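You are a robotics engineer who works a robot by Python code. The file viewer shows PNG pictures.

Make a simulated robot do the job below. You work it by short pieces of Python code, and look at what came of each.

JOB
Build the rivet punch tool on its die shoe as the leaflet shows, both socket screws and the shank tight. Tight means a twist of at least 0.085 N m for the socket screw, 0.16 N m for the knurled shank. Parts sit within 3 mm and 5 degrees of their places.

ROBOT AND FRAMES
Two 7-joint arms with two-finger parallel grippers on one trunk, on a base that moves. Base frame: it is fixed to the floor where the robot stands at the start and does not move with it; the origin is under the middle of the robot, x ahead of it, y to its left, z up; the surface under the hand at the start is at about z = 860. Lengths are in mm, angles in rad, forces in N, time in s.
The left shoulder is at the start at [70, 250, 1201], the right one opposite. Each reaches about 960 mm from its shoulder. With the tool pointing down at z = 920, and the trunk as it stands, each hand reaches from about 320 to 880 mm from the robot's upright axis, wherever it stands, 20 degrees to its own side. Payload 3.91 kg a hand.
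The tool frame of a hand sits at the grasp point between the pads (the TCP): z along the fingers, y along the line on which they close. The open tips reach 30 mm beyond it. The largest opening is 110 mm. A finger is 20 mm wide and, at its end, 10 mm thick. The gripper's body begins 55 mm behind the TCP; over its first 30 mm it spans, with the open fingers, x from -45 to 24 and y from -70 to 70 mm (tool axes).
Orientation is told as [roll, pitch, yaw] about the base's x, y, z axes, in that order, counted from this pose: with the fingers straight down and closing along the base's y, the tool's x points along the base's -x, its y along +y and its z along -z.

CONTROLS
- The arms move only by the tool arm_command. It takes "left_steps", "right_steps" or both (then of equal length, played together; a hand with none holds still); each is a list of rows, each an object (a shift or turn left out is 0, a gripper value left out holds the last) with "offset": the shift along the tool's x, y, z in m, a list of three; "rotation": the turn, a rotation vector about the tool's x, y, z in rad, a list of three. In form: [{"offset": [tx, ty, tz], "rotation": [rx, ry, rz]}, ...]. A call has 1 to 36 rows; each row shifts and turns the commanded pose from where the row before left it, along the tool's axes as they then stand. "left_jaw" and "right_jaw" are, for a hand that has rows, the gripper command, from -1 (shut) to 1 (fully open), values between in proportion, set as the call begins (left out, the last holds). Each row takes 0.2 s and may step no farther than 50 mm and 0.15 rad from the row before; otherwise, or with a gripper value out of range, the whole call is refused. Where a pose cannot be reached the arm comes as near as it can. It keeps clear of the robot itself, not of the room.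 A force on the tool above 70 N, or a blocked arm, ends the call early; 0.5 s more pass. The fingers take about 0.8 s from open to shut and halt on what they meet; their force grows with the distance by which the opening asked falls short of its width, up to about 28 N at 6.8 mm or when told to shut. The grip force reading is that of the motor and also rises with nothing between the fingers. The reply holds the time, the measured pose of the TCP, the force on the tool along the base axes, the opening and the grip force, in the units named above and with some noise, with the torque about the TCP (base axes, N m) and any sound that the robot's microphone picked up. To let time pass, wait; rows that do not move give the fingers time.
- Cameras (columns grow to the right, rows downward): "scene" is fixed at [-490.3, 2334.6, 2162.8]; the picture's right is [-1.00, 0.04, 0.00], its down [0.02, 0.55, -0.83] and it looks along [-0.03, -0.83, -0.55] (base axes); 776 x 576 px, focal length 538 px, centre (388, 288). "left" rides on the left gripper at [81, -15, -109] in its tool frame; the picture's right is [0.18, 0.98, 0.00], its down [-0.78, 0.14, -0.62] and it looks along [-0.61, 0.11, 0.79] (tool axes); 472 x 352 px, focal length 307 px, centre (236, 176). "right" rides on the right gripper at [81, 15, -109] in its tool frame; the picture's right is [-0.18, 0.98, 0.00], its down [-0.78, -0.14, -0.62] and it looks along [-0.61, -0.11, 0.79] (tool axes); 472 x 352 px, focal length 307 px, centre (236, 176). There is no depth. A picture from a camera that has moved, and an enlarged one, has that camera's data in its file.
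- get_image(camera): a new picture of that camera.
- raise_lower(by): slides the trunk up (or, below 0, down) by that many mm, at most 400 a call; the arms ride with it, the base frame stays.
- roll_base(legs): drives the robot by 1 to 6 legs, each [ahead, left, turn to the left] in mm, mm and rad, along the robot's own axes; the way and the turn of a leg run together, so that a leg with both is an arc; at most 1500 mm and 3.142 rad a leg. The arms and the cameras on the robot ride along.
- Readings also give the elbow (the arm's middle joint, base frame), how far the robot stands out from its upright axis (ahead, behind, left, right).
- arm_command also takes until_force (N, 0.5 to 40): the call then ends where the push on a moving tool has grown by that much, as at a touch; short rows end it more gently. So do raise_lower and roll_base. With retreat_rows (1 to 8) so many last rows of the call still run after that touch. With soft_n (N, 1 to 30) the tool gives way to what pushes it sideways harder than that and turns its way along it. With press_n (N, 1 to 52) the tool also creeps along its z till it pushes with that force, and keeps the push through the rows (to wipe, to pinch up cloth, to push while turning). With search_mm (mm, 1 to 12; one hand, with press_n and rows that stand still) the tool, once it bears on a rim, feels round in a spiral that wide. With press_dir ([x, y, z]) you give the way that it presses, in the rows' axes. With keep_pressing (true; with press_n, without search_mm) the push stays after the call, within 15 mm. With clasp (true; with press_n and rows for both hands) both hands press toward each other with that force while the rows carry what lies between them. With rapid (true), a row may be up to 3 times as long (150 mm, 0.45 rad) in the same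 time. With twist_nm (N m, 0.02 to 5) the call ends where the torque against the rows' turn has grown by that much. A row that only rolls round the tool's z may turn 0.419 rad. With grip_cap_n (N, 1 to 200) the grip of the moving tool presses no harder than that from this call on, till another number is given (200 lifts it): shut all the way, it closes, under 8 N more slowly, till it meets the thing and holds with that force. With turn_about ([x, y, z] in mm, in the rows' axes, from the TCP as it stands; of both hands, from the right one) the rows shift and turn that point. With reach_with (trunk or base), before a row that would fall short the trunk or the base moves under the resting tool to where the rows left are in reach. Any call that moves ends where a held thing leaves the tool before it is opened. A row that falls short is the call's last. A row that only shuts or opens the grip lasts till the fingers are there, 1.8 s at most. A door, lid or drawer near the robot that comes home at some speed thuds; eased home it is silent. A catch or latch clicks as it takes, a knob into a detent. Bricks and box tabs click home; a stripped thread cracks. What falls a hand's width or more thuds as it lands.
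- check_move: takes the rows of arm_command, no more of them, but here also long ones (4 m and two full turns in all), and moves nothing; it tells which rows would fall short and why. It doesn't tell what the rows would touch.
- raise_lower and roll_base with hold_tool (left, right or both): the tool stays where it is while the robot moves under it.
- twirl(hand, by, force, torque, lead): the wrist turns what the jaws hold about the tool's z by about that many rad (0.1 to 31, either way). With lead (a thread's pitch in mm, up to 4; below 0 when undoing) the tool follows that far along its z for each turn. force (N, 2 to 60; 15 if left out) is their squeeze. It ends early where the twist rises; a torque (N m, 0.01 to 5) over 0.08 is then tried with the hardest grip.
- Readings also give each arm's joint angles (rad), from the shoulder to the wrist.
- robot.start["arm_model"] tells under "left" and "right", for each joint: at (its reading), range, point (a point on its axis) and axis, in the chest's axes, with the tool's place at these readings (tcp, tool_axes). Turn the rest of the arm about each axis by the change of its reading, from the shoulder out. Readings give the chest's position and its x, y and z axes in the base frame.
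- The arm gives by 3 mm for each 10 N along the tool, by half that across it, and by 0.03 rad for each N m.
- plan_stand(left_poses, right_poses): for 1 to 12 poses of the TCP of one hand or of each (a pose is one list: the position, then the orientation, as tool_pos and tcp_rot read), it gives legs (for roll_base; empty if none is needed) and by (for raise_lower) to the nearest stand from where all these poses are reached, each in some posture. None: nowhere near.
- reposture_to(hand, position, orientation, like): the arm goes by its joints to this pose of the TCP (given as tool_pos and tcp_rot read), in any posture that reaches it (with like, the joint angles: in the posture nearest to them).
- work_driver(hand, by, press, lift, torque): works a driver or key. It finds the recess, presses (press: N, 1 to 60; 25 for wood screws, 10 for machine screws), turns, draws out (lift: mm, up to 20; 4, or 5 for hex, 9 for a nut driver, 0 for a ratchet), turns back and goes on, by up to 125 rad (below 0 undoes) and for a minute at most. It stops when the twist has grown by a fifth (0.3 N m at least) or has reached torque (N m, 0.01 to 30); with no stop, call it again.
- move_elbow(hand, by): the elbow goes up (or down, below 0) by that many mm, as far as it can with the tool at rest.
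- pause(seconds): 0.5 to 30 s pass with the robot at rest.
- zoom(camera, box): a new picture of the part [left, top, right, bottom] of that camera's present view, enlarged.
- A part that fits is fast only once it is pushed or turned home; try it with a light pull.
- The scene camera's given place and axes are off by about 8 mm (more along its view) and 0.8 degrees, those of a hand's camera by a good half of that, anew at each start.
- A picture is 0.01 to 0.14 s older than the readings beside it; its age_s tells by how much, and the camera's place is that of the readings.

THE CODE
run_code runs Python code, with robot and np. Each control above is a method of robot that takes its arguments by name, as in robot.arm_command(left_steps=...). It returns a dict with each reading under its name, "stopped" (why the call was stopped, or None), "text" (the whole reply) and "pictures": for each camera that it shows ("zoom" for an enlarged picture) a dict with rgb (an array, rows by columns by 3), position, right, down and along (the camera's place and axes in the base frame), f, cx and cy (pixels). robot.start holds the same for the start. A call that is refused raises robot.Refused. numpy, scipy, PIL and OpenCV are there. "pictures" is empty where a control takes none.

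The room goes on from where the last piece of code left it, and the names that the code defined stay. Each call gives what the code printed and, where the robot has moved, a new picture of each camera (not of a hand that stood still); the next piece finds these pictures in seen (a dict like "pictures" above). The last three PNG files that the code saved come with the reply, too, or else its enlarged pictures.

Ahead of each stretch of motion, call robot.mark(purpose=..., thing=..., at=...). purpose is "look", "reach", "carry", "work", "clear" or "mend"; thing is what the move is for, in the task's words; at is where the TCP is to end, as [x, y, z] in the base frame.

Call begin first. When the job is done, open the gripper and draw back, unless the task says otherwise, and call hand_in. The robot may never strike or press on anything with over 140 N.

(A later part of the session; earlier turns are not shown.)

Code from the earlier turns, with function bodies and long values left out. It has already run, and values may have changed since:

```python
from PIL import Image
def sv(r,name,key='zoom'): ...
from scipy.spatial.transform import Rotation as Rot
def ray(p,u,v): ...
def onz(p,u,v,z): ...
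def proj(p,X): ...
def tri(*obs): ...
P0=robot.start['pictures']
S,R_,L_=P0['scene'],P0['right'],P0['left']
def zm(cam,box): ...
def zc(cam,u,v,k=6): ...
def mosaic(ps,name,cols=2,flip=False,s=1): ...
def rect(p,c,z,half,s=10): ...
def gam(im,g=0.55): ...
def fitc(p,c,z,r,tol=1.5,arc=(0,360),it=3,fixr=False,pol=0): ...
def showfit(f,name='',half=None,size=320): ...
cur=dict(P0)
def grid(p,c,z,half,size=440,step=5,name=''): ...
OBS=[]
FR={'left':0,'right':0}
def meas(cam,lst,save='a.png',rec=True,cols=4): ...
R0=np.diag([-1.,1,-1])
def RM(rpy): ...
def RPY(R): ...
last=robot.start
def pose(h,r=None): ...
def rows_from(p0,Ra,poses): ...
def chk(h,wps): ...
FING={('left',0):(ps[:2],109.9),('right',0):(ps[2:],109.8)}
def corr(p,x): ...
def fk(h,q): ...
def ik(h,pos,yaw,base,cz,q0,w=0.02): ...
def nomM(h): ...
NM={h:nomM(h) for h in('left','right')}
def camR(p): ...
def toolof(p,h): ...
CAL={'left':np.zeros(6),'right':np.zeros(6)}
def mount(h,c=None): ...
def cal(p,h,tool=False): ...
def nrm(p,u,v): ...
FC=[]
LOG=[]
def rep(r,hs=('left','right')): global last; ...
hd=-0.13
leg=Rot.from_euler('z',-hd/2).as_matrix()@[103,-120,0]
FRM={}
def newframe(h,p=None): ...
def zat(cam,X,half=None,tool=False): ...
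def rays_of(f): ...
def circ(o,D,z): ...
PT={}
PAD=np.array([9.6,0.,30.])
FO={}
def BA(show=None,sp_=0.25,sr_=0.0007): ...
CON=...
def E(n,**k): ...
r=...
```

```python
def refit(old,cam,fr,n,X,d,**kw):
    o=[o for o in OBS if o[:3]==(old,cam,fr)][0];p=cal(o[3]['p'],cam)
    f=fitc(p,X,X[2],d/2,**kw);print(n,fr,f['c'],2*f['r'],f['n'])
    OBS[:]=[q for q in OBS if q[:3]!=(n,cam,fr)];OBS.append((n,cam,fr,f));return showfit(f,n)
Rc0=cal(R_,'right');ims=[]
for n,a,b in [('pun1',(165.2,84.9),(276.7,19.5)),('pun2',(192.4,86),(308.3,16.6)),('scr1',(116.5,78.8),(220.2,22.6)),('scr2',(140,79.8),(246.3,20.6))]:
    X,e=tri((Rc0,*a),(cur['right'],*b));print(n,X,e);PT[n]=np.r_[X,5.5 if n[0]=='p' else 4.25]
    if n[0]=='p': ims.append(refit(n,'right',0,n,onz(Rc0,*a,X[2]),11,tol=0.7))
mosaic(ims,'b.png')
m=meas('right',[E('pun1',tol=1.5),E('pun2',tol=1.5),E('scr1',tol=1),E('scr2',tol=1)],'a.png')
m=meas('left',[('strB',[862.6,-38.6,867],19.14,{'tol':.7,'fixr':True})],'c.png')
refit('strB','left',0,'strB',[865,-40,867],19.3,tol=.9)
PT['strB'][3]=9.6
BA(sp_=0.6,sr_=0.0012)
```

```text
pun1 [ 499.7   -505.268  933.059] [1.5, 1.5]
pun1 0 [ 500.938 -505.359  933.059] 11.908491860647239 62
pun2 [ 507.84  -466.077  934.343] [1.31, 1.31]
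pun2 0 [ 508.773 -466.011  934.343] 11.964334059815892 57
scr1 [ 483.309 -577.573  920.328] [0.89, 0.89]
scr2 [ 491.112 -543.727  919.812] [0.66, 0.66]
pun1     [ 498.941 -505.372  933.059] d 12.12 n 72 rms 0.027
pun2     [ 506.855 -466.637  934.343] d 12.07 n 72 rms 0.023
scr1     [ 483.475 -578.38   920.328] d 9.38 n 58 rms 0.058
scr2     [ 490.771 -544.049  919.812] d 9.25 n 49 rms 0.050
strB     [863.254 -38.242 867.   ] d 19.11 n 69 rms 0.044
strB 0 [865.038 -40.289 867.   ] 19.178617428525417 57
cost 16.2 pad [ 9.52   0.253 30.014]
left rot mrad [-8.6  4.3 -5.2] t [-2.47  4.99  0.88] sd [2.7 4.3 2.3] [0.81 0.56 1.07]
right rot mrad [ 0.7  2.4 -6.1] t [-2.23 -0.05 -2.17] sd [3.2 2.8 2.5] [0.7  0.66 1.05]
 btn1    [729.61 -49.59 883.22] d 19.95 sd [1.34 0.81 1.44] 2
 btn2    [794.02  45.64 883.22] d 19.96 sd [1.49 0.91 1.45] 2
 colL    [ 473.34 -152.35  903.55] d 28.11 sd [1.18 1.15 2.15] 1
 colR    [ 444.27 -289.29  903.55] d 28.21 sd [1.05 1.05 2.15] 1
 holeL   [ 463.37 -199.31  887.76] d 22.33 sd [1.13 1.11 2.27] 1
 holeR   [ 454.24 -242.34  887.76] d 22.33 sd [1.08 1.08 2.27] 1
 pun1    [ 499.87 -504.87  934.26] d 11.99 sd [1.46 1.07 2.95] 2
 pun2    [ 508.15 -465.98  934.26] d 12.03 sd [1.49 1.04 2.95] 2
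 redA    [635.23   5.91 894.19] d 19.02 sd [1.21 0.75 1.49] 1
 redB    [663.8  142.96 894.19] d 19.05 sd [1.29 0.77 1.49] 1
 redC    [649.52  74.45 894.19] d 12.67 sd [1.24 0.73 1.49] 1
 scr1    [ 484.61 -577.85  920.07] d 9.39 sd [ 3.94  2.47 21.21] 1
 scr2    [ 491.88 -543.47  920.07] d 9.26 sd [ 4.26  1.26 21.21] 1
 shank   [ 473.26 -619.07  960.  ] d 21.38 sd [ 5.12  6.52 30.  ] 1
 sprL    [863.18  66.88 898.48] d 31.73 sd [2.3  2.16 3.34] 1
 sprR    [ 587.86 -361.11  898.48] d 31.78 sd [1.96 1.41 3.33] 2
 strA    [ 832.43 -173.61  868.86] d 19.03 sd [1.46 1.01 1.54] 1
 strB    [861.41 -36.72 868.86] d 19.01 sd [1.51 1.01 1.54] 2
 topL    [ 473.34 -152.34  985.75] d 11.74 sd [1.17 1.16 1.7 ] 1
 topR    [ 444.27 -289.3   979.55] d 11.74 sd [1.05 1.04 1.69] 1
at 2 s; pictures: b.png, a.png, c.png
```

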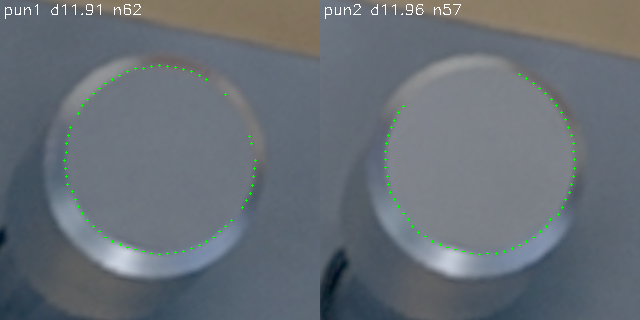

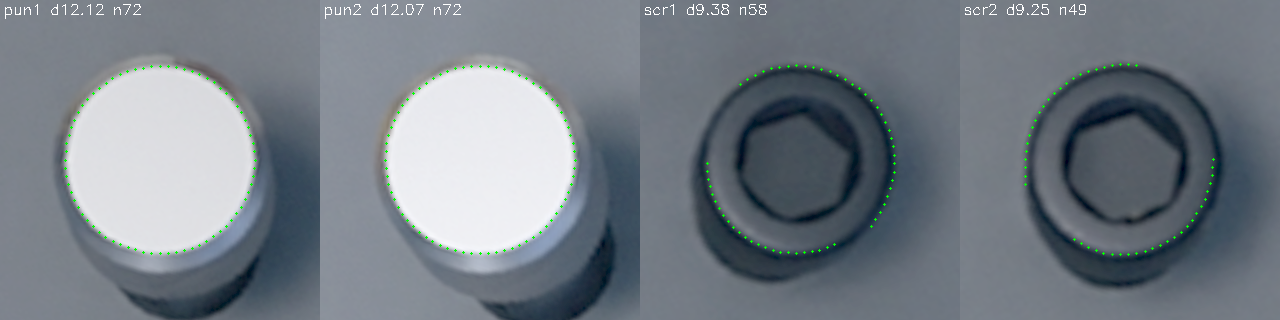

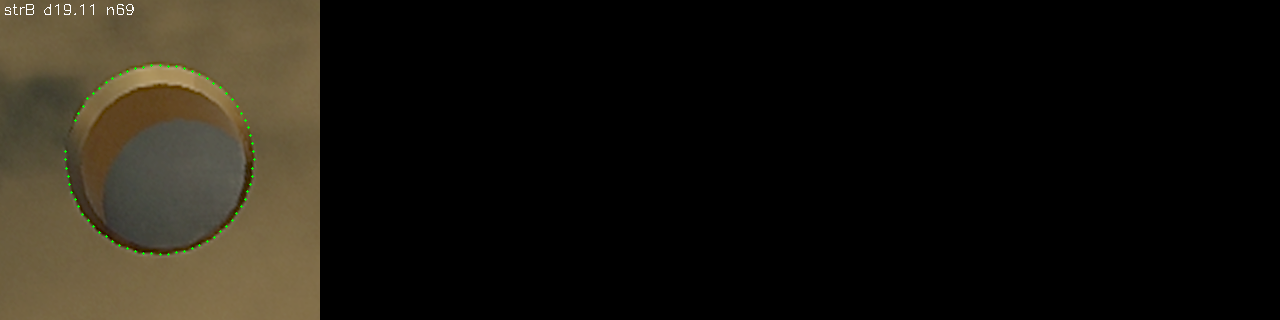

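```python
OBS[:]=[o for o in OBS if o[0] not in('scr1','scr2')]
CMD={}
def sync(h):
    t,R=toolof(robot.get_image(camera=h)['pictures'][h],h);p,R2=pose(h)
    CMD[h]=((t+p)/2,Rot.from_matrix([R,R2]).mean().as_matrix())
sync('left');sync('right')
def W(w):
    if len(w)==2: return np.array(w[0],float),w[1]
    return np.array(w[:3],float),RM([0,0,w[3]])
def path(h,wps,v=220,wv=0.68,rad=40,vend=None):
    P=[CMD[h]]+[W(w) for w in wps]
    e=np.array([RPY(R) for p,R in P]);e[:,2]=np.unwrap(e[:,2])
    Q=np.c_[np.array([p for p,R in P]),e]
    pts=[Q[0]]
    for i in range(1,len(Q)-1):
        a,b=np.linalg.norm(Q[i,:3]-Q[i-1,:3]),np.linalg.norm(Q[i+1,:3]-Q[i,:3])
        rr=rad[i-1] if hasattr(rad,'__len__') else rad
        A=Q[i]+(Q[i-1]-Q[i])*min(.5,rr/max(a,1e-6));B=Q[i]+(Q[i+1]-Q[i])*min(.5,rr/max(b,1e-6))
        for t in np.linspace(0,1,12): pts.append((1-t)**2*A+2*t*(1-t)*Q[i]+t*t*B)
    pts.append(Q[-1]);pts=np.array(pts);d=np.diff(pts,axis=0)
    s=np.r_[0,np.cumsum(np.maximum(np.linalg.norm(d[:,:3],axis=1)/v,np.linalg.norm(d[:,3:],axis=1)/wv)+1e-9)]/0.2
    n=1
    while True:
        k=np.arange(n);prof=np.minimum(1,np.minimum((k+1)*.45,(n-k)*.36))
        if prof.sum()>=s[-1]: break
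        n+=1
    ss=np.cumsum(prof)/prof.sum()*s[-1]
    out=np.stack([np.interp(ss,s,pts[:,j]) for j in range(6)],1)
    return [(o[:3],RM(o[3:])) for o in out]
def jaw(w): return float(np.clip(2*w/110-1,-1,1))
def go(h,wps,w=None,v=220,wv=0.68,rad=40,hold=0,other=None,check=True,**kw):
    ps={h:path(h,wps,v,wv,rad) if wps else [CMD[h]]};a={}
    if w is not None: a[h+'_jaw']=jaw(w)
    if other:
        o='left' if h=='right' else 'right';ps[o]=path(o,other['wps'],other.get('v',220),wv,other.get('rad',40))
        ps[o]=[CMD[o]]*other.get('delay',0)+ps[o]
        if other.get('w') is not None: a[o+'_jaw']=jaw(other['w'])
    n=max(len(p) for p in ps.values())+hold
    st={k+'_steps':rows_from(*CMD[k],p+[p[-1]]*(n-len(p))) for k,p in ps.items()}
    if check and wps:
        c=robot.check_move(**st)
        if 'every row is in reach' not in c['text']: raise RuntimeError(c['text'])
    r=robot.arm_command(**st,**a,**kw)
    rep(r,list(ps))
    for k,p in ps.items():
        CMD[k]=p[-1];e=np.array(r[k+'_tool_pos'])-p[-1][0]
        print('  rows',n,'read-cmd',e.round(1),((np.array(r[k+'_tcp_rot'])-RPY(p[-1][1]))*1e3).round())
        if r['stopped']: sync(k)
    return r
def mark(p,t,at): robot.mark(purpose=p,thing=t,at=[round(float(x),1) for x in at[:3]])
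b=PT['btn1'][:3]
mark('reach','first die button',[b[0],b[1],906])
r=go('left',[[b[0],b[1],1010,-0.35],[b[0],b[1],938,-0.4]],w=44,rad=60,hold=1)
newframe('left')
m=meas('left',[E('btn1',tol=2)],'a.png')
```

```text
t 4.6 stopped: None
  left [726.9, -49.4, 938.1] [0.002, 0.005, -0.402] F [0.3, -0.3, -0.3] M [-0.02, 0.0, 0.03] w 44.0 g 0.1 el [568.3, 285.3, 1163.0]
  > left joints allow a turn about the tool's z of: [0.524, -5.411]
  rows 9 read-cmd [-2.7  0.2  0.1] [ 2.  5. -2.]
frame left 2 [728.971 -49.558 939.949] [0.0006, 0.0045, -0.4005] | read-cam [-2.071  0.158 -1.849] [0.0014, 0.0005, -0.0015]
btn1     [730.07  -49.418 883.222] d 21.68 n 20 rms 0.037
at 5 s; pictures: scene, left, a.png
```

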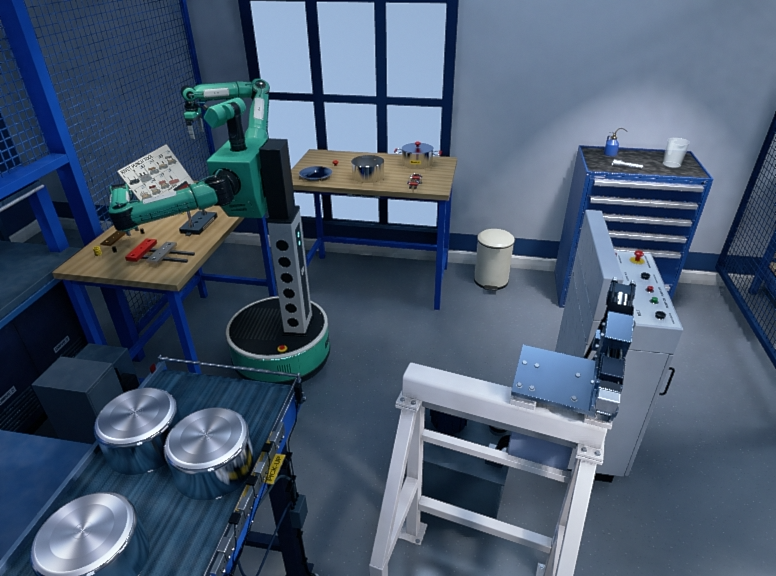

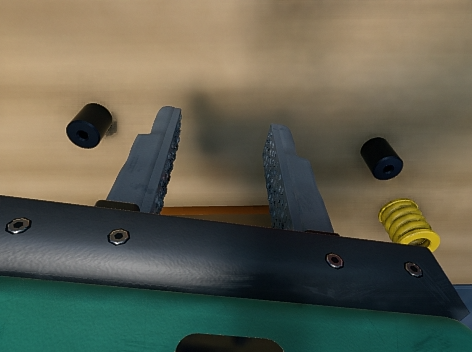

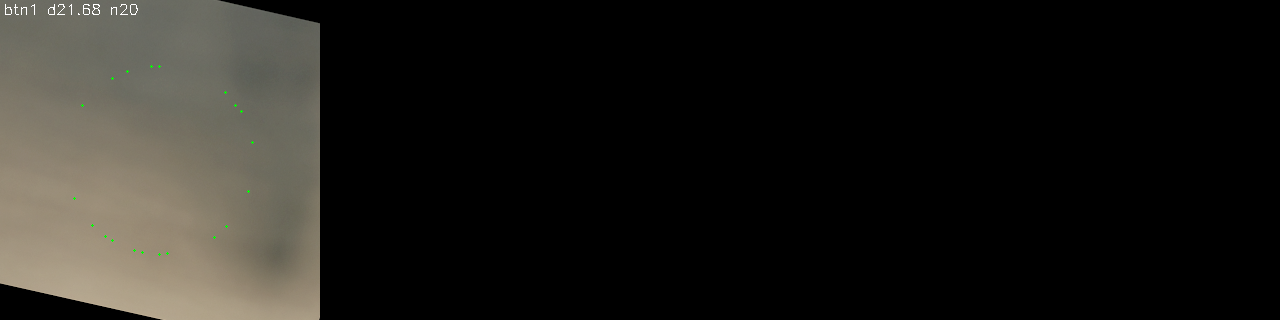

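```python
print(LOG[-1]['text'])
OBS[:]=[o for o in OBS if o[:3]!=('btn1','left',2)]
m=meas('left',[('btn1b',onz(cur['left'],83,133,883.2),20,{'tol':2}),E('btn2',tol=2)],'a.png')
q=sv(robot.zoom(camera='scene',box=[90,180,230,284]),'b.png')
q=sv(robot.zoom(camera='scene',box=[105,135,205,209]),'c.png')
```

```text
clock: 4.6
left_tool_pos: [726.9, -49.4, 938.1]
left_tcp_rot: [0.002, 0.005, -0.402]
left_force: [0.3, -0.3, -0.3]
left_moment: [-0.02, 0.0, 0.03]
left_width: 44.0
left_grasp_force: 0.1
left_joint angles: [1.456, 0.602, -1.592, 1.66, -1.674, 1.496, -2.353]
left_elbow: [568.3, 285.3, 1163.0]
right_tool_pos: [481.7, -556.5, 1257.8]
right_tcp_rot: [0.004, 0.002, -0.128]
right_force: [0.0, 0.1, 1.0]
right_moment: [0.0, 0.01, 0.0]
right_width: 109.8
right_grasp_force: 0.0
right_joint angles: [-0.112, 2.133, 0.483, 1.986, -0.923, 1.621, -2.536]
right_elbow: [142.5, -708.2, 1420.1]
left joints allow a turn about the tool's z of: [0.524, -5.411]
trunk travel left (down, up): [-636.0, 304.0]
robot x, y, heading: [105.9, -118.4, -0.125]
stands out: [662.0, 290.0, 531.0, 672.0]
chest position: [109.4, -119.2, 1199.1]
chest axes: [[0.9919, -0.1271, -0.0034], [0.1271, 0.9919, 0.0008], [0.0032, -0.0012, 1.0]]
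btn1b    [ 725.922 -137.819  883.2  ] d 20.09 n 67 rms 0.030
btn2     [794.194  46.923 883.224] d 20.07 n 60 rms 0.028
at 5 s; pictures: a.png, b.png, c.png
```

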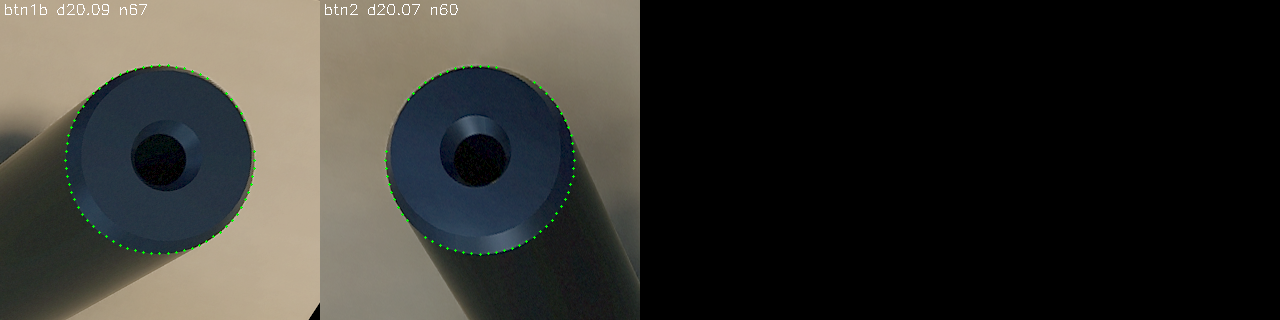

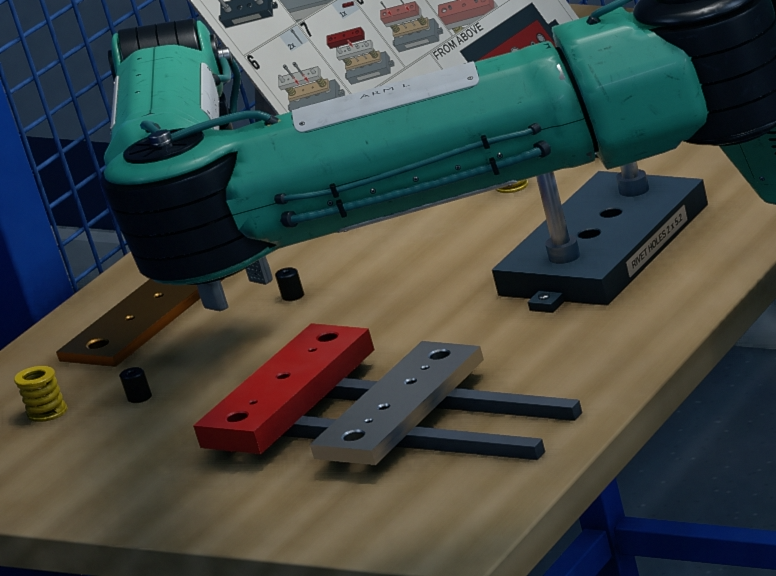

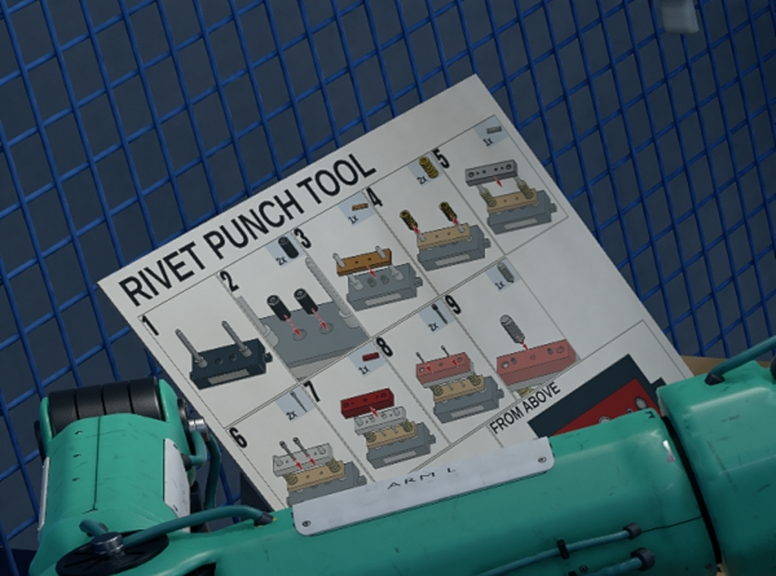

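```python
CON.append(('z','btn1b','btn2',0,.1));CON.append(('r','btn1b','btn2',0,.03))
def ba(*show): BA(show=show,sp_=0.7,sr_=0.0012)
ba('btn1b','btn2')
b=PT['btn1b'][:3]
mark('reach','first die button',[b[0],b[1],906])
r=go('left',[[b[0],b[1],927,-0.5]],hold=1)
newframe('left')
m=meas('left',[E('btn1b',tol=2)],'a.png')
```

```text
cost 16.6 pad [ 9.51   0.203 30.01 ]
left rot mrad [-9.7  4.7 -5.7] t [-2.62  4.79  1.  ] sd [2.3 3.1 2.3] [0.69 0.48 1.03]
right rot mrad [ 0.7  2.5 -6.3] t [-2.31 -0.08 -2.06] sd [3.2 2.8 2.6] [0.7  0.67 1.04]
 btn1b   [ 725.76 -137.79  883.5 ] d 19.99 sd [0.95 1.01 1.39] 1
 btn2    [793.84  46.21 883.5 ] d 19.98 sd [1.14 0.7  1.38] 3
t 5.8 stopped: None
  left [722.4, -136.8, 928.5] [-0.001, 0.003, -0.498] F [-0.6, -0.4, -0.6] M [0.0, 0.01, 0.0] w 44.0 g 0.0 el [591.2, 211.3, 1152.6]
  > left joints allow a turn about the tool's z of: [0.524, -5.411]
  rows 5 read-cmd [-3.4  1.   1.5] [-1.  3.  2.]
frame left 3 [ 724.129 -138.776  930.056] [-0.0008, 0.0029, -0.4981] | read-cam [-1.729  1.976 -1.556] [-0.0002, 0.0001, 0.0001]
btn1b    [ 725.811 -138.939  883.501] d 20.13 n 67 rms 0.017
at 6 s; pictures: scene, left, a.png
```

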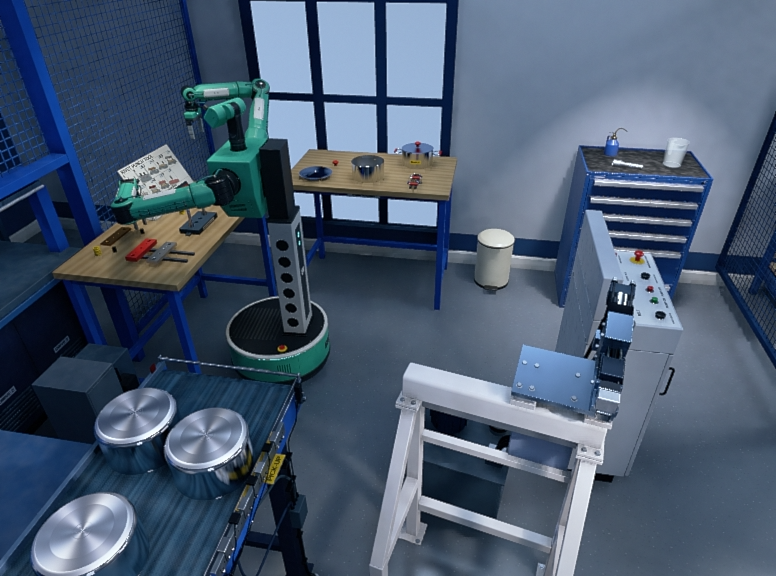

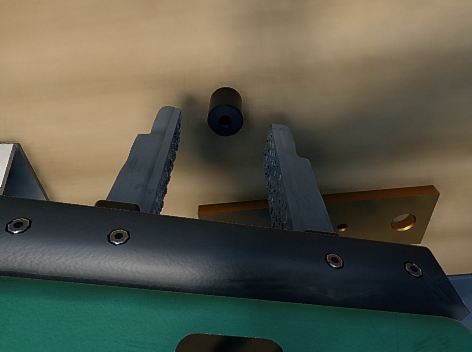

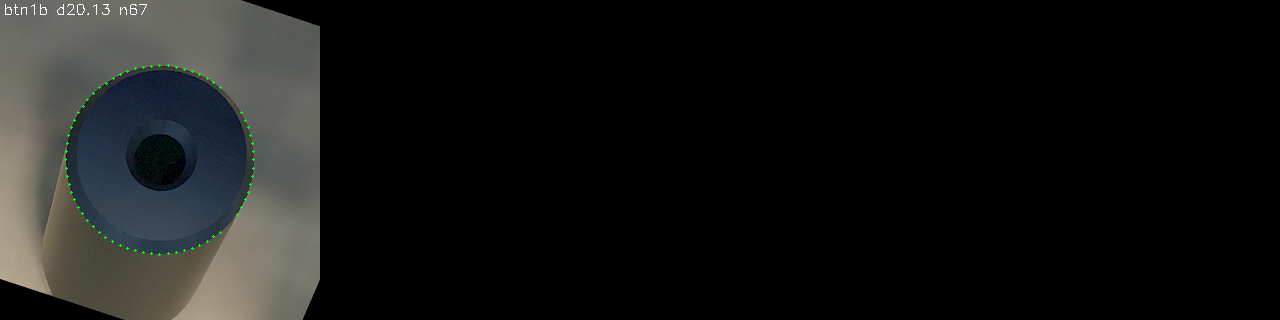

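```python
ba('btn1b','btn2')
def tnow(h):
    f=(h,FR[h]);t,R=toolof(FRM[f],h);o=FO.get(f,np.zeros(6));return t+o[3:],Rot.from_rotvec(o[:3]).as_matrix()@R
def rel(h,n): return PT[n][:3]-tnow(h)[0]
print('rel',rel('left','btn1b'),{k:v.round(4).tolist() for k,v in FO.items()})
o=[o for o in OBS if o[0]=='holeL'][0][3];p=cal(o['p'],'right');c=PT['holeL'][:3]
f0=fitc(p,c,c[2],11.2,tol=.6);f=fitc(p,c+[-3.5,-5.3,0],c[2],9.9,tol=1,arc=(-10,130))
d0=np.linalg.norm(f0['c'][:2]-p['position'][:2]);d1=np.linalg.norm(f['c'][:2]-p['position'][:2])
print('bottom r',f['r'],'depth',(p['position'][2]-c[2])*((d0+10.15)/(d1+f['r'])-1))
T=CMD['left'][0]+rel('left','btn1b')+[0,0,1+30-7.8]
mark('reach','first die button',T)
r=go('left',[[*T,-0.5]],v=80,w=34)
r=go('left',[],w=0,hold=2)
newframe('left')
def inhand(h,X,d,name=None,**kw):
    p=zat(h,X,half=d/2+3,tool=True);f=fitc(p,X,X[2],d/2,**kw)
    o=p['position'];Xs=o+(f['c']-o)*d/2/f['r']
    print('in hand (fwd,left,up):',f['c'],'d %.2f n %d'%(2*f['r'],f['n']),'by size',Xs);f['Xs']=Xs
    return f
f=inhand('left',[0,0,-23.2],20,tol=1.5);mosaic([showfit(f)],'a.png',1)
```

```text
cost 18.0 pad [ 9.515  0.224 30.011]
left rot mrad [-9.2  4.  -5.4] t [-2.48  4.89  0.99] sd [2.1 2.8 2.2] [0.66 0.47 1.03]
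right rot mrad [ 0.7  2.5 -6.3] t [-2.28 -0.07 -2.11] sd [3.2 2.8 2.6] [0.7  0.67 1.04]
 btn1b   [ 725.85 -138.52  883.35] d 20.07 sd [0.82 0.67 1.34] 2
 btn2    [794.11  46.05 883.35] d 20.05 sd [1.05 0.67 1.33] 3
rel [  1.642  -0.14  -46.456] {('left', 0): [0.0003, 0.0002, 0.0005, 0.0738, 0.4537, -0.2705], ('right', 0): [-0.0004, 0.0009, 0.0002, -0.4752, -0.1639, -0.4279], ('left', 1): [0.0002, -0.0001, -0.0003, -0.1139, -0.0556, 0.4627], ('right', 1): [0.0005, -0.0008, -0.0005, 0.4752, 0.1639, 0.4276], ('left', 2): [-0.0002, 0.0, -0.0001, -0.0421, -0.799, 0.0546], ('left', 3): [0.0001, 0.0, 0.0, 0.0822, 0.4008, -0.2465]}
bottom r 9.872841385452322 depth 13.899648286575983
t 6.9 stopped: None
  left [726.6, -135.8, 905.7] [0.001, 0.005, -0.498] F [0.0, -0.1, -0.5] M [0.03, -0.01, -0.02] w 33.8 g 0.0 el [590.0, 207.7, 1140.5]
  > left joints allow a turn about the tool's z of: [0.524, -5.411]
  rows 3 read-cmd [-0.8  2.1  2. ] [1. 5. 2.]
t 7.8 stopped: None
  left [726.1, -135.8, 905.8] [0.003, -0.002, -0.499] F [-0.1, -0.4, 0.3] M [0.0, 0.01, -0.02] w 19.0 g 28.0 el [591.0, 212.1, 1138.1]
  > left joints allow a turn about the tool's z of: [0.524, -5.411]
  rows 3 read-cmd [-1.3  2.1  2.1] [ 3. -2.  1.]
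frame left 4 [ 727.161 -136.032  905.475] [0.0031, -0.0016, -0.498] | read-cam [-1.061  0.232  0.325] [-0.0001, -0.0004, -0.001]
in hand (fwd,left,up): [ -1.015   0.148 -23.2  ] d 20.18 n 45 by size [ -1.704   0.06  -22.034]
at 8 s; pictures: scene, left, a.png
```

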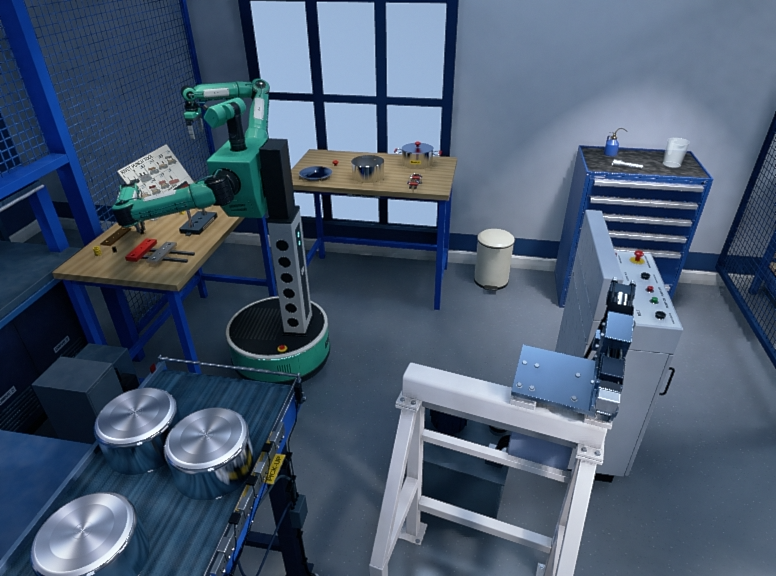

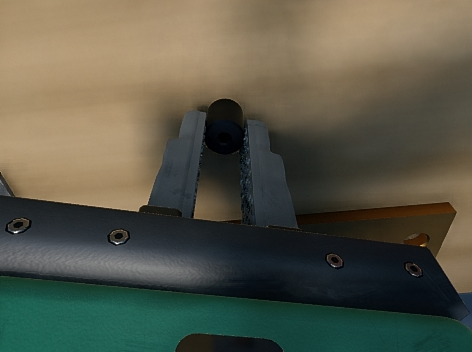

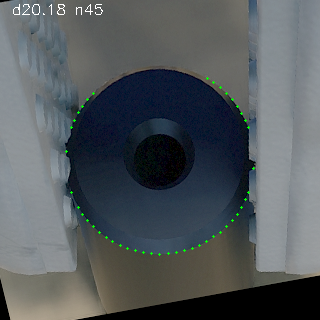

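```python
def Rz(a): return Rot.from_euler('z',a).as_matrix()
GR=np.array([-1.6,0.1,0]);Y=-1.3
T=PT['holeL'][:3]-Rz(Y)@GR
mark('carry','first die button',[T[0],T[1],919])
c=CMD['left'][0]
r=go('left',[[c[0],c[1],975,-0.5],[T[0]+25,T[1]-3,985,Y+.08],[T[0],T[1],962,Y]],rad=45,hold=2)
newframe('left')
def vis(h,n,m=6):
    u,v=proj(cur[h],PT[n][:3]);return m<u<472-m and m<v<235
m=meas('left',[E(n,tol=2.5,fixr=True) for n in('holeL','holeR','colL','colR','topL','topR') if vis('left',n)],'a.png')
f=inhand('left',[-1.7,0,-22.1],20,tol=1.5)
```

```text
t 10.3 stopped: None
  left [461.0, -198.7, 962.3] [0.0, -0.002, -1.301] F [0.2, -0.3, -1.4] M [-0.01, -0.02, 0.0] w 19.0 g 28.5 el [604.7, 141.2, 1160.5]
  > left joints allow a turn about the tool's z of: [0.524, -5.411]
  rows 12 read-cmd [-2.7  2.2  0.3] [ 0. -2. -1.]
frame left 5 [ 462.492 -200.092  963.751] [-0.0004, -0.0032, -1.2977] | read-cam [-1.492  1.392 -1.451] [0.0004, 0.0012, -0.0033]
holeL    [ 462.975 -201.419  887.615] d 21.57 n 31 rms 0.036
holeR    [ 455.328 -241.757  887.615] d 21.75 n 15 rms 0.032
colL     [ 473.141 -154.027  903.401] d 28.12 n 56 rms 0.025
colR     [ 444.873 -292.244  903.401] d 28.24 n 29 rms 0.028
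topL     [ 473.254 -153.823  985.603] d 11.71 n 72 rms 0.020
in hand (fwd,left,up): [ -1.666   0.076 -22.1  ] d 19.99 n 43 by size [ -1.614   0.083 -22.189]
at 10 s; pictures: scene, left, a.png
```

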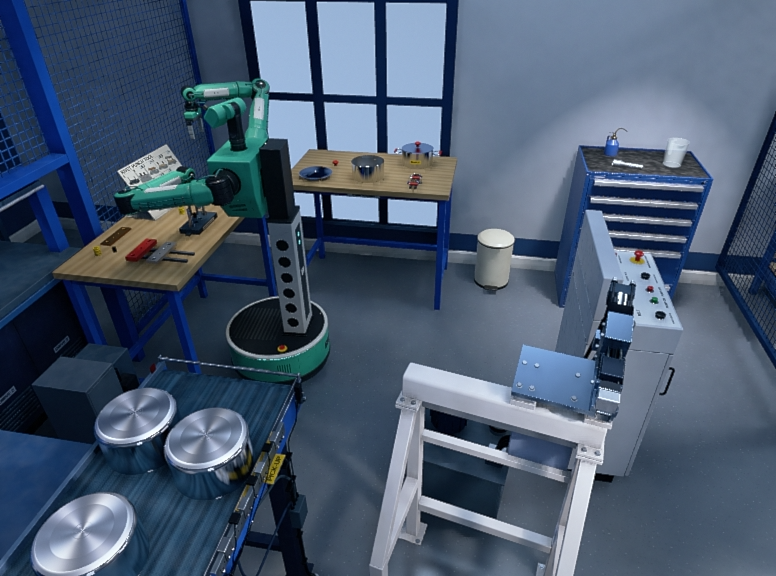

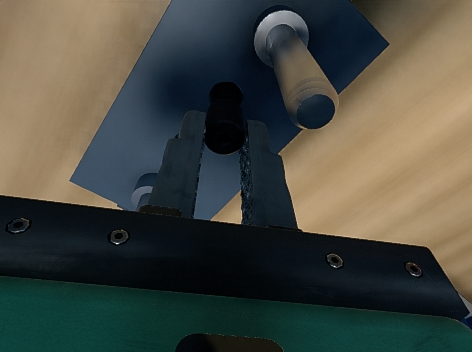

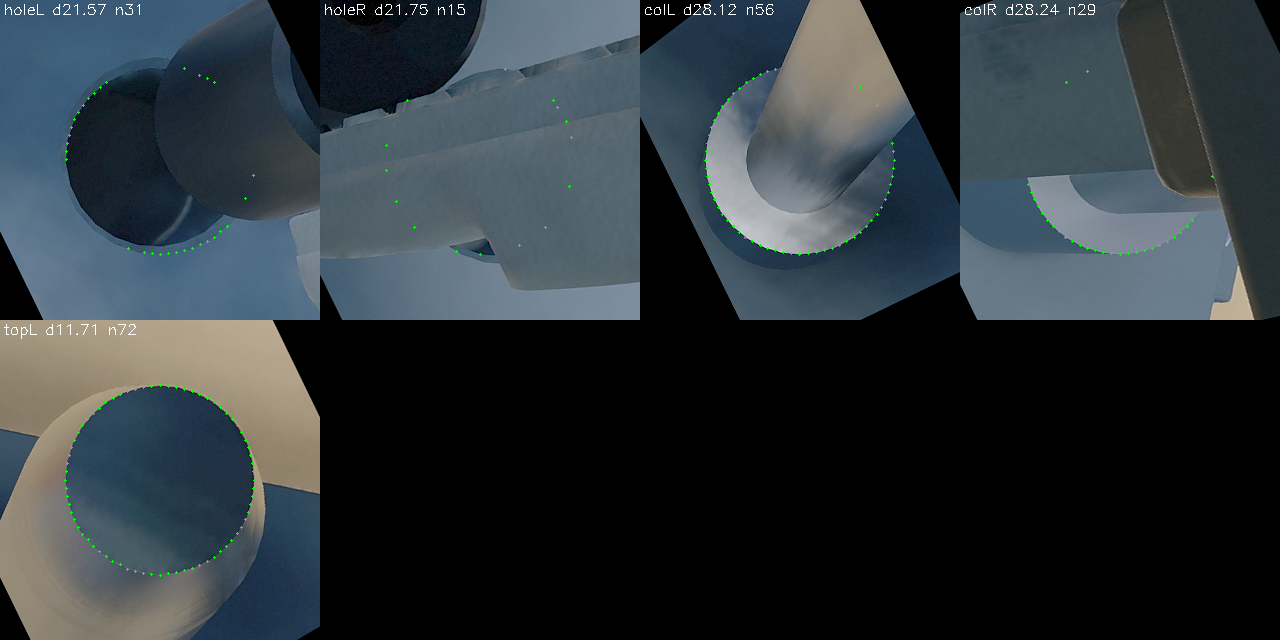

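```python
def drop(h,*ns): OBS[:]=[o for o in OBS if not(o[0] in ns and o[1]==h and o[2]==FR[h])]
drop('left','holeR')
m=meas('left',[('holeL',[463.3,-201.3,887.6],22.3,dict(tol=.5,arc=(5,215))),('colR',[444.8,-292.2,903.4],28.2,dict(tol=1,arc=(105,232)))],'a.png')
CON+=[('r','colR','colL',0,.03),('r','holeR','holeL',0,.03)]
ba('holeL','holeR','colL','colR','topL','topR')
print(rel('left','holeL'),RPY(tnow('left')[1]),tnow('left')[1]@R0@[-1.6,0.1,-45.6])
```

```text
holeL    [ 463.453 -201.284  887.6  ] d 22.53 n 72 rms 0.034
colR     [ 444.935 -292.261  903.4  ] d 28.35 n 72 rms 0.025
cost 26.6 pad [ 9.528  0.307 30.019]
left rot mrad [-9.4  6.4 -3.2] t [-2.63  5.03  0.56] sd [1.5 1.7 1.7] [0.58 0.34 0.95]
right rot mrad [-0.1  1.6 -8.6] t [-2.01 -0.4  -2.25] sd [1.9 1.9 1.8] [0.62 0.41 0.96]
 colL    [ 472.68 -153.07  904.73] d 27.99 sd [0.66 0.68 1.2 ] 2
 colR    [ 444.1  -289.93  904.73] d 28.00 sd [0.62 0.64 1.2 ] 2
 holeL   [ 462.89 -199.98  888.89] d 22.35 sd [0.64 0.67 1.24] 2
 holeR   [ 453.9  -243.01  888.89] d 22.35 sd [0.63 0.65 1.24] 1
 topL    [ 472.68 -153.06  986.62] d 11.64 sd [0.66 0.68 1.1 ] 2
 topR    [ 444.09 -289.93  980.28] d 11.65 sd [0.62 0.64 1.15] 1
[  0.718  -0.435 -74.756] [ 0.    -0.003 -1.299] [ -0.299   1.456 -45.604]
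at 10 s; pictures: a.png
```

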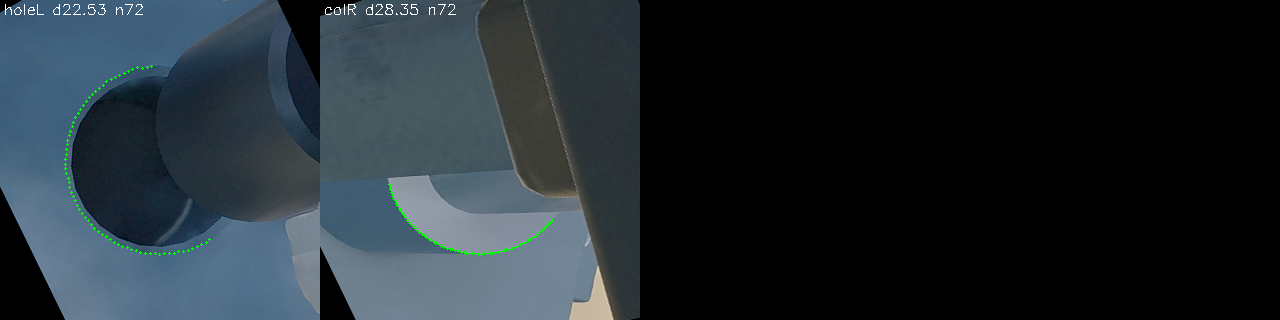

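```python
def held(h,v): return tnow(h)[1]@R0@np.array(v,float)
HB=[-1.6,0.1,-45.6]
d=rel('left','holeL')-held('left',HB)
T=CMD['left'][0]+d+[0,0,2.5]
r=go('left',[[*T,Y]],v=70,hold=1)
newframe('left')
m=meas('left',[E(n,tol=2,fixr=True) for n in('colL','topL') if vis('left',n)],'a.png')
ba('holeL')
print(rel('left','holeL')-held('left',HB))
```

```text
t 11.5 stopped: None
  left [462.8, -202.3, 935.7] [0.0, 0.0, -1.3] F [0.0, 0.7, -1.2] M [0.01, 0.02, 0.01] w 19.0 g 27.6 el [602.7, 140.0, 1148.7]
  > left joints allow a turn about the tool's z of: [0.524, -5.585]
  rows 5 read-cmd [-1.9  0.5  0.4] [0. 0. 0.]
frame left 6 [ 463.923 -203.868  937.342] [-0.0011, -0.0007, -1.298] | read-cam [-1.123  1.568 -1.642] [0.0011, 0.0007, -0.002]
colL     [ 472.36  -154.701  904.729] d 27.75 n 55 rms 0.023
topL     [ 472.171 -154.535  986.622] d 11.42 n 72 rms 0.017
cost 31.6 pad [ 9.537  0.372 30.022]
left rot mrad [-9.3  6.8 -3.1] t [-2.57  5.04  0.33] sd [1.4 1.6 1.7] [0.57 0.33 0.94]
right rot mrad [ 0.8  2.2 -8.2] t [-2.03 -0.21 -2.42] sd [1.8 1.8 1.8] [0.62 0.4  0.95]
 holeL   [ 462.76 -200.59  888.76] d 22.35 sd [0.52 0.59 1.15] 2
[-0.83   0.743 -3.355]
at 12 s; pictures: scene, left, a.png
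```

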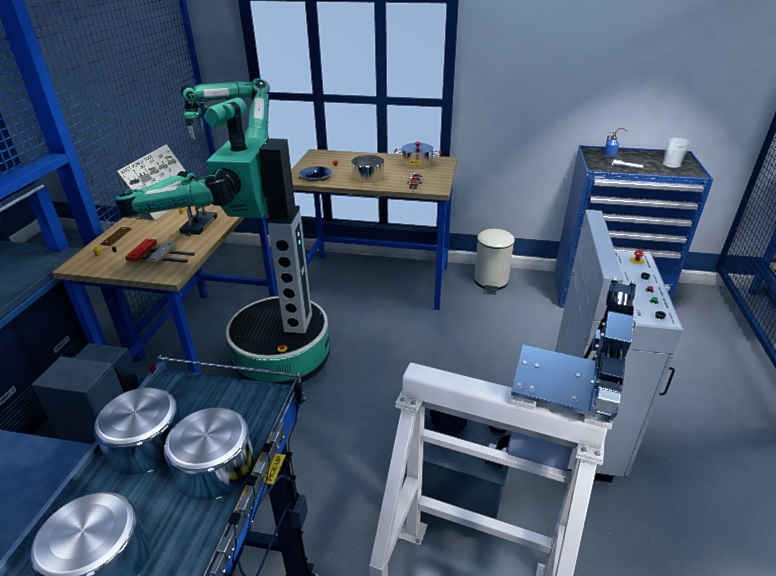

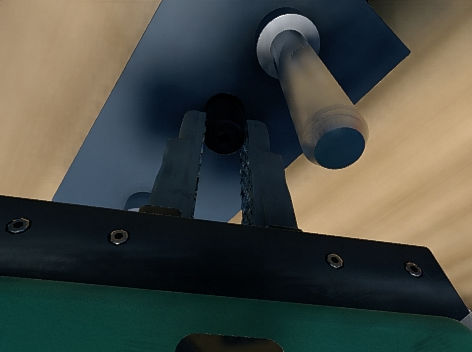

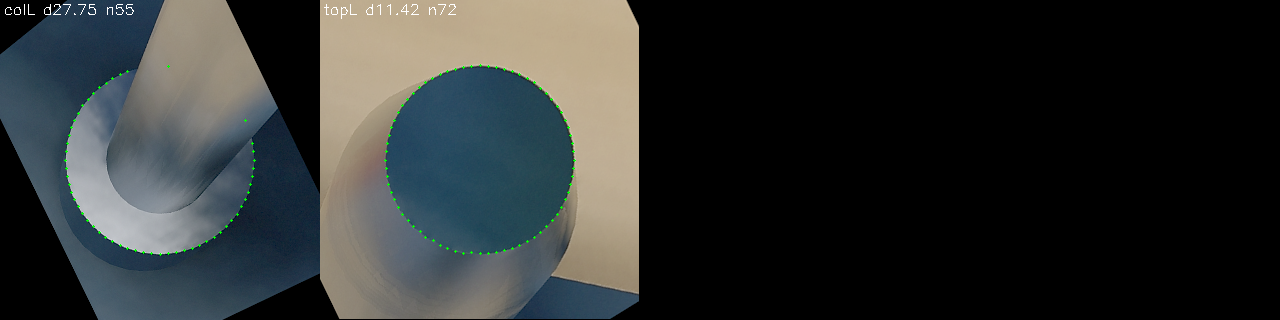

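```python
c=CMD['left'][0]
mark('work','first die button',c+[-.7,.6,-19])
r=go('left',[[*(c+[-.7,.6,-1.5]),Y],[*(c+[-.7,.6,-21]),Y]],v=12,until_force=9,hold=1)
newframe('left')
m=meas('left',[E(n,tol=2) for n in('colL','topL') if vis('left',n)],'a.png')
ba('holeL')
print(rel('left','holeL')-held('left',HB))
f=inhand('left',[-1.7,0,-22.1],20,tol=1.5)
Image.fromarray(gam(np.asarray(zc('left',226,125,3)['rgb']),.45)).save('b.png')
```

```text
t 14.5 stopped: stopped in row 12 (left hand): the force on the tool changed by as much as was asked; the commanded pose now lies on the row's line, as far along as the tool got
  left [460.2, -202.2, 919.5] [0.0, 0.0, -1.3] F [0.4, 0.0, -0.9] M [0.02, -0.02, 0.01] w 19.0 g 27.9 el [600.0, 141.7, 1140.4]
  > left joints allow a turn about the tool's z of: [0.524, -5.585]
  > stopped in row 12 (left hand): the force on the tool changed by as much as was asked; the commanded pose now lies on the row's line, as far along as the tool got
  rows 12 read-cmd [-3.8 -0.   5.2] [0. 0. 0.]
frame left 7 [ 463.004 -204.377  920.275] [-0.0002, -0.001, -1.2982] | read-cam [-2.804  2.177 -0.775] [0.0002, 0.001, -0.0018]
colL     [ 472.224 -155.182  904.616] d 27.72 n 56 rms 0.020
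topL     [ 471.817 -154.932  986.61 ] d 11.36 n 72 rms 0.011
cost 36.4 pad [ 9.544  0.42  30.024]
left rot mrad [-9.2  6.9 -3. ] t [-2.5   5.05  0.17] sd [1.4 1.5 1.7] [0.57 0.32 0.93]
right rot mrad [ 1.4  2.5 -8. ] t [-2.02 -0.11 -2.53] sd [1.8 1.8 1.8] [0.62 0.4  0.95]
 holeL   [ 462.68 -200.98  888.66] d 22.35 sd [0.46 0.56 1.1 ] 2
[-0.05   0.727 13.508]
in hand (fwd,left,up): [ -1.656   0.083 -22.1  ] d 20.08 n 46 by size [ -1.954   0.046 -21.593]
at 15 s; pictures: scene, left, a.png, b.png
```

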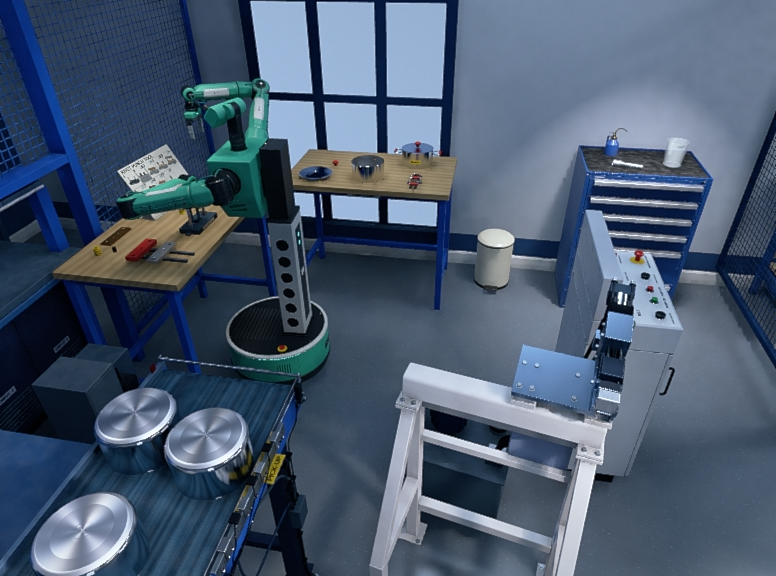

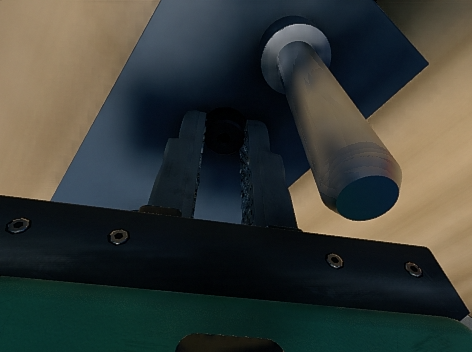

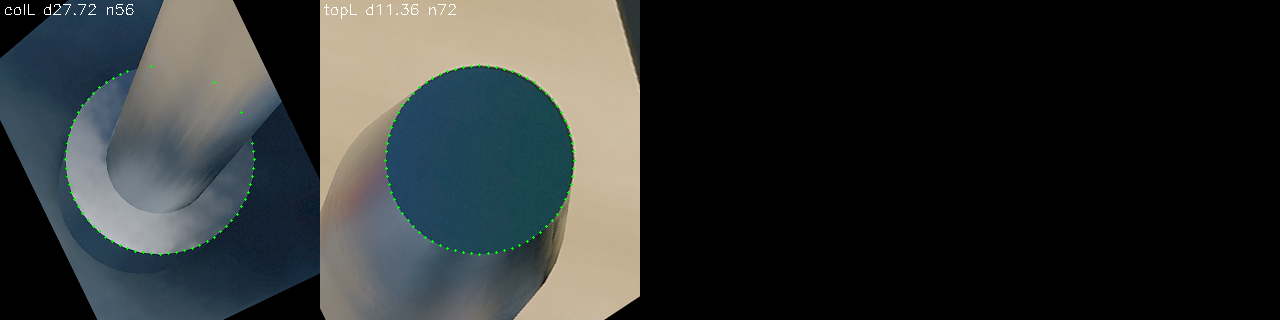

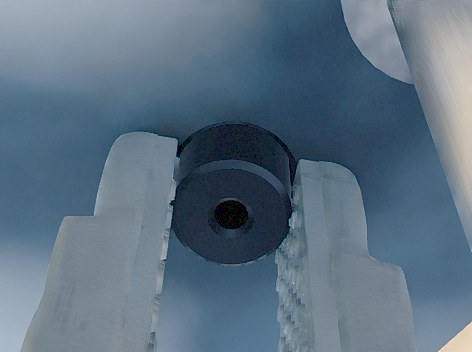

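```python
mark('work','first die button',CMD['left'][0])
r=go('left',[],hold=3,press_n=22)
newframe('left')
m=meas('left',[E(n,tol=2) for n in('colL','topL') if vis('left',n)],None)
ba('holeL');print(rel('left','holeL')-held('left',HB))
f=inhand('left',[-1.7,0,-22.1],20,tol=1.5)
```

```text
t 15.5 stopped: None
  left [463.0, -202.4, 917.3] [0.0, -0.002, -1.301] F [0.4, 2.2, 21.4] M [0.08, 0.04, -0.01] w 19.0 g 27.7 el [602.0, 138.6, 1136.0]
  > left joints allow a turn about the tool's z of: [0.524, -5.585]
  rows 4 read-cmd [ 1.4  0.9 -2.6] [ 0. -2. -2.]
frame left 8 [ 462.166 -202.709  918.852] [0.0002, -0.0018, -1.2997] | read-cam [ 0.834  0.309 -1.552] [-0.0002, -0.0002, -0.0013]
colL     [ 471.589 -153.485  904.533] d 27.73 n 57 rms 0.024
topL     [ 471.228 -153.215  986.568] d 11.36 n 70 rms 0.013
cost 38.5 pad [ 9.544  0.422 30.024]
left rot mrad [-9.2  7.2 -3.1] t [-2.54  5.05  0.16] sd [1.3 1.5 1.7] [0.56 0.32 0.93]
right rot mrad [ 1.6  2.8 -8.1] t [-2.05 -0.08 -2.56] sd [1.8 1.8 1.8] [0.62 0.39 0.94]
 holeL   [ 462.55 -200.91  888.43] d 22.36 sd [0.42 0.54 1.08] 2
[ 0.161  0.673 14.697]
in hand (fwd,left,up): [ -0.986   0.184 -22.1  ] d 20.25 n 45 by size [ -1.947   0.063 -20.476]
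at 16 s; pictures: scene, 141_zoom.png, 142_zoom.png, 143_zoom.png
```

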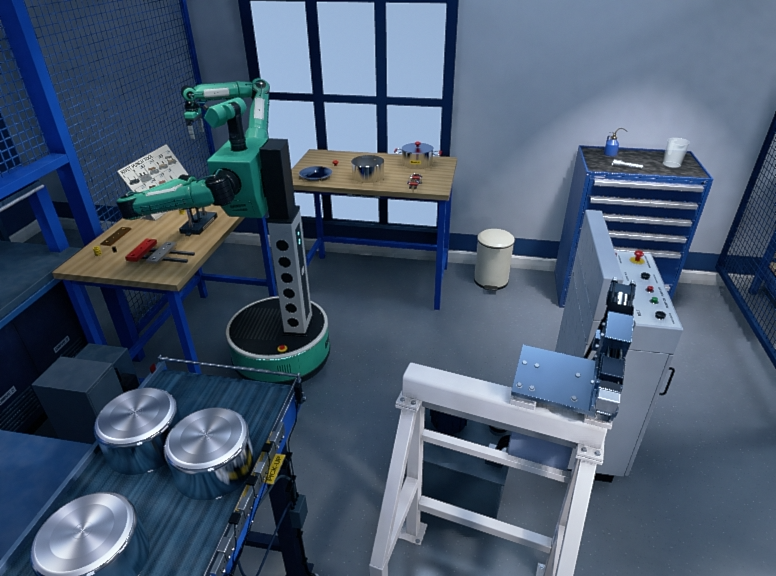

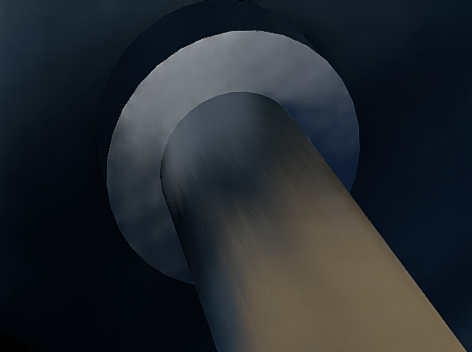

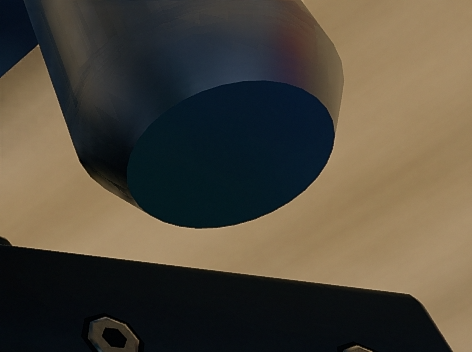

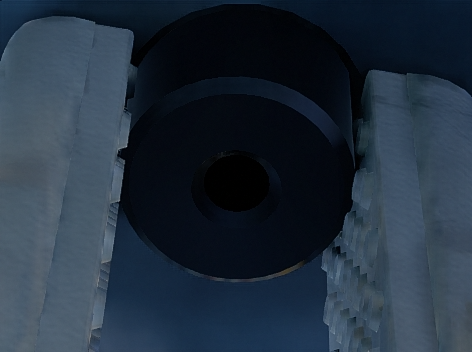

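```python
sync('left');c=CMD['left'][0]
r=go('left',[[*(c+[0,0,1.8]),Y]],v=10,hold=2)
newframe('left')
m=meas('left',[E(n,tol=2) for n in('colL','topL') if vis('left',n)],None)
ba('holeL');print(rel('left','holeL')-held('left',HB))
f=inhand('left',[-1.7,0,-22.1],20,tol=1.5);mosaic([showfit(f)],'a.png',1)
```

```text
t 16.6 stopped: None
  left [463.1, -202.4, 917.3] [0.0, 0.0, -1.301] F [-2.1, 1.4, 18.0] M [0.07, 0.05, 0.01] w 19.0 g 27.8 el [602.0, 138.6, 1136.0]
  > left joints allow a turn about the tool's z of: [0.524, -5.585]
  rows 5 read-cmd [ 0.5  0.2 -2.6] [ 0.  0. -1.]
frame left 9 [ 462.256 -202.729  918.861] [-0.0006, -0.0009, -1.2997] | read-cam [ 0.844  0.329 -1.561] [0.0006, 0.0009, -0.0013]
colL     [ 471.703 -153.529  904.307] d 27.79 n 54 rms 0.023
topL     [ 471.432 -153.338  986.419] d 11.41 n 68 rms 0.012
cost 39.6 pad [ 9.543  0.421 30.024]
left rot mrad [-9.2  7.3 -3.1] t [-2.56  5.06  0.15] sd [1.3 1.5 1.7] [0.56 0.31 0.93]
right rot mrad [ 1.7  3.  -8.1] t [-2.07 -0.07 -2.57] sd [1.7 1.8 1.8] [0.62 0.39 0.94]
 holeL   [ 462.48 -200.86  888.29] d 22.36 sd [0.4  0.53 1.07] 2
[ 0.164  0.651 14.654]
in hand (fwd,left,up): [ -0.976   0.175 -22.1  ] d 20.26 n 41 by size [ -1.968   0.05  -20.423]
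at 17 s; pictures: scene, a.png
```

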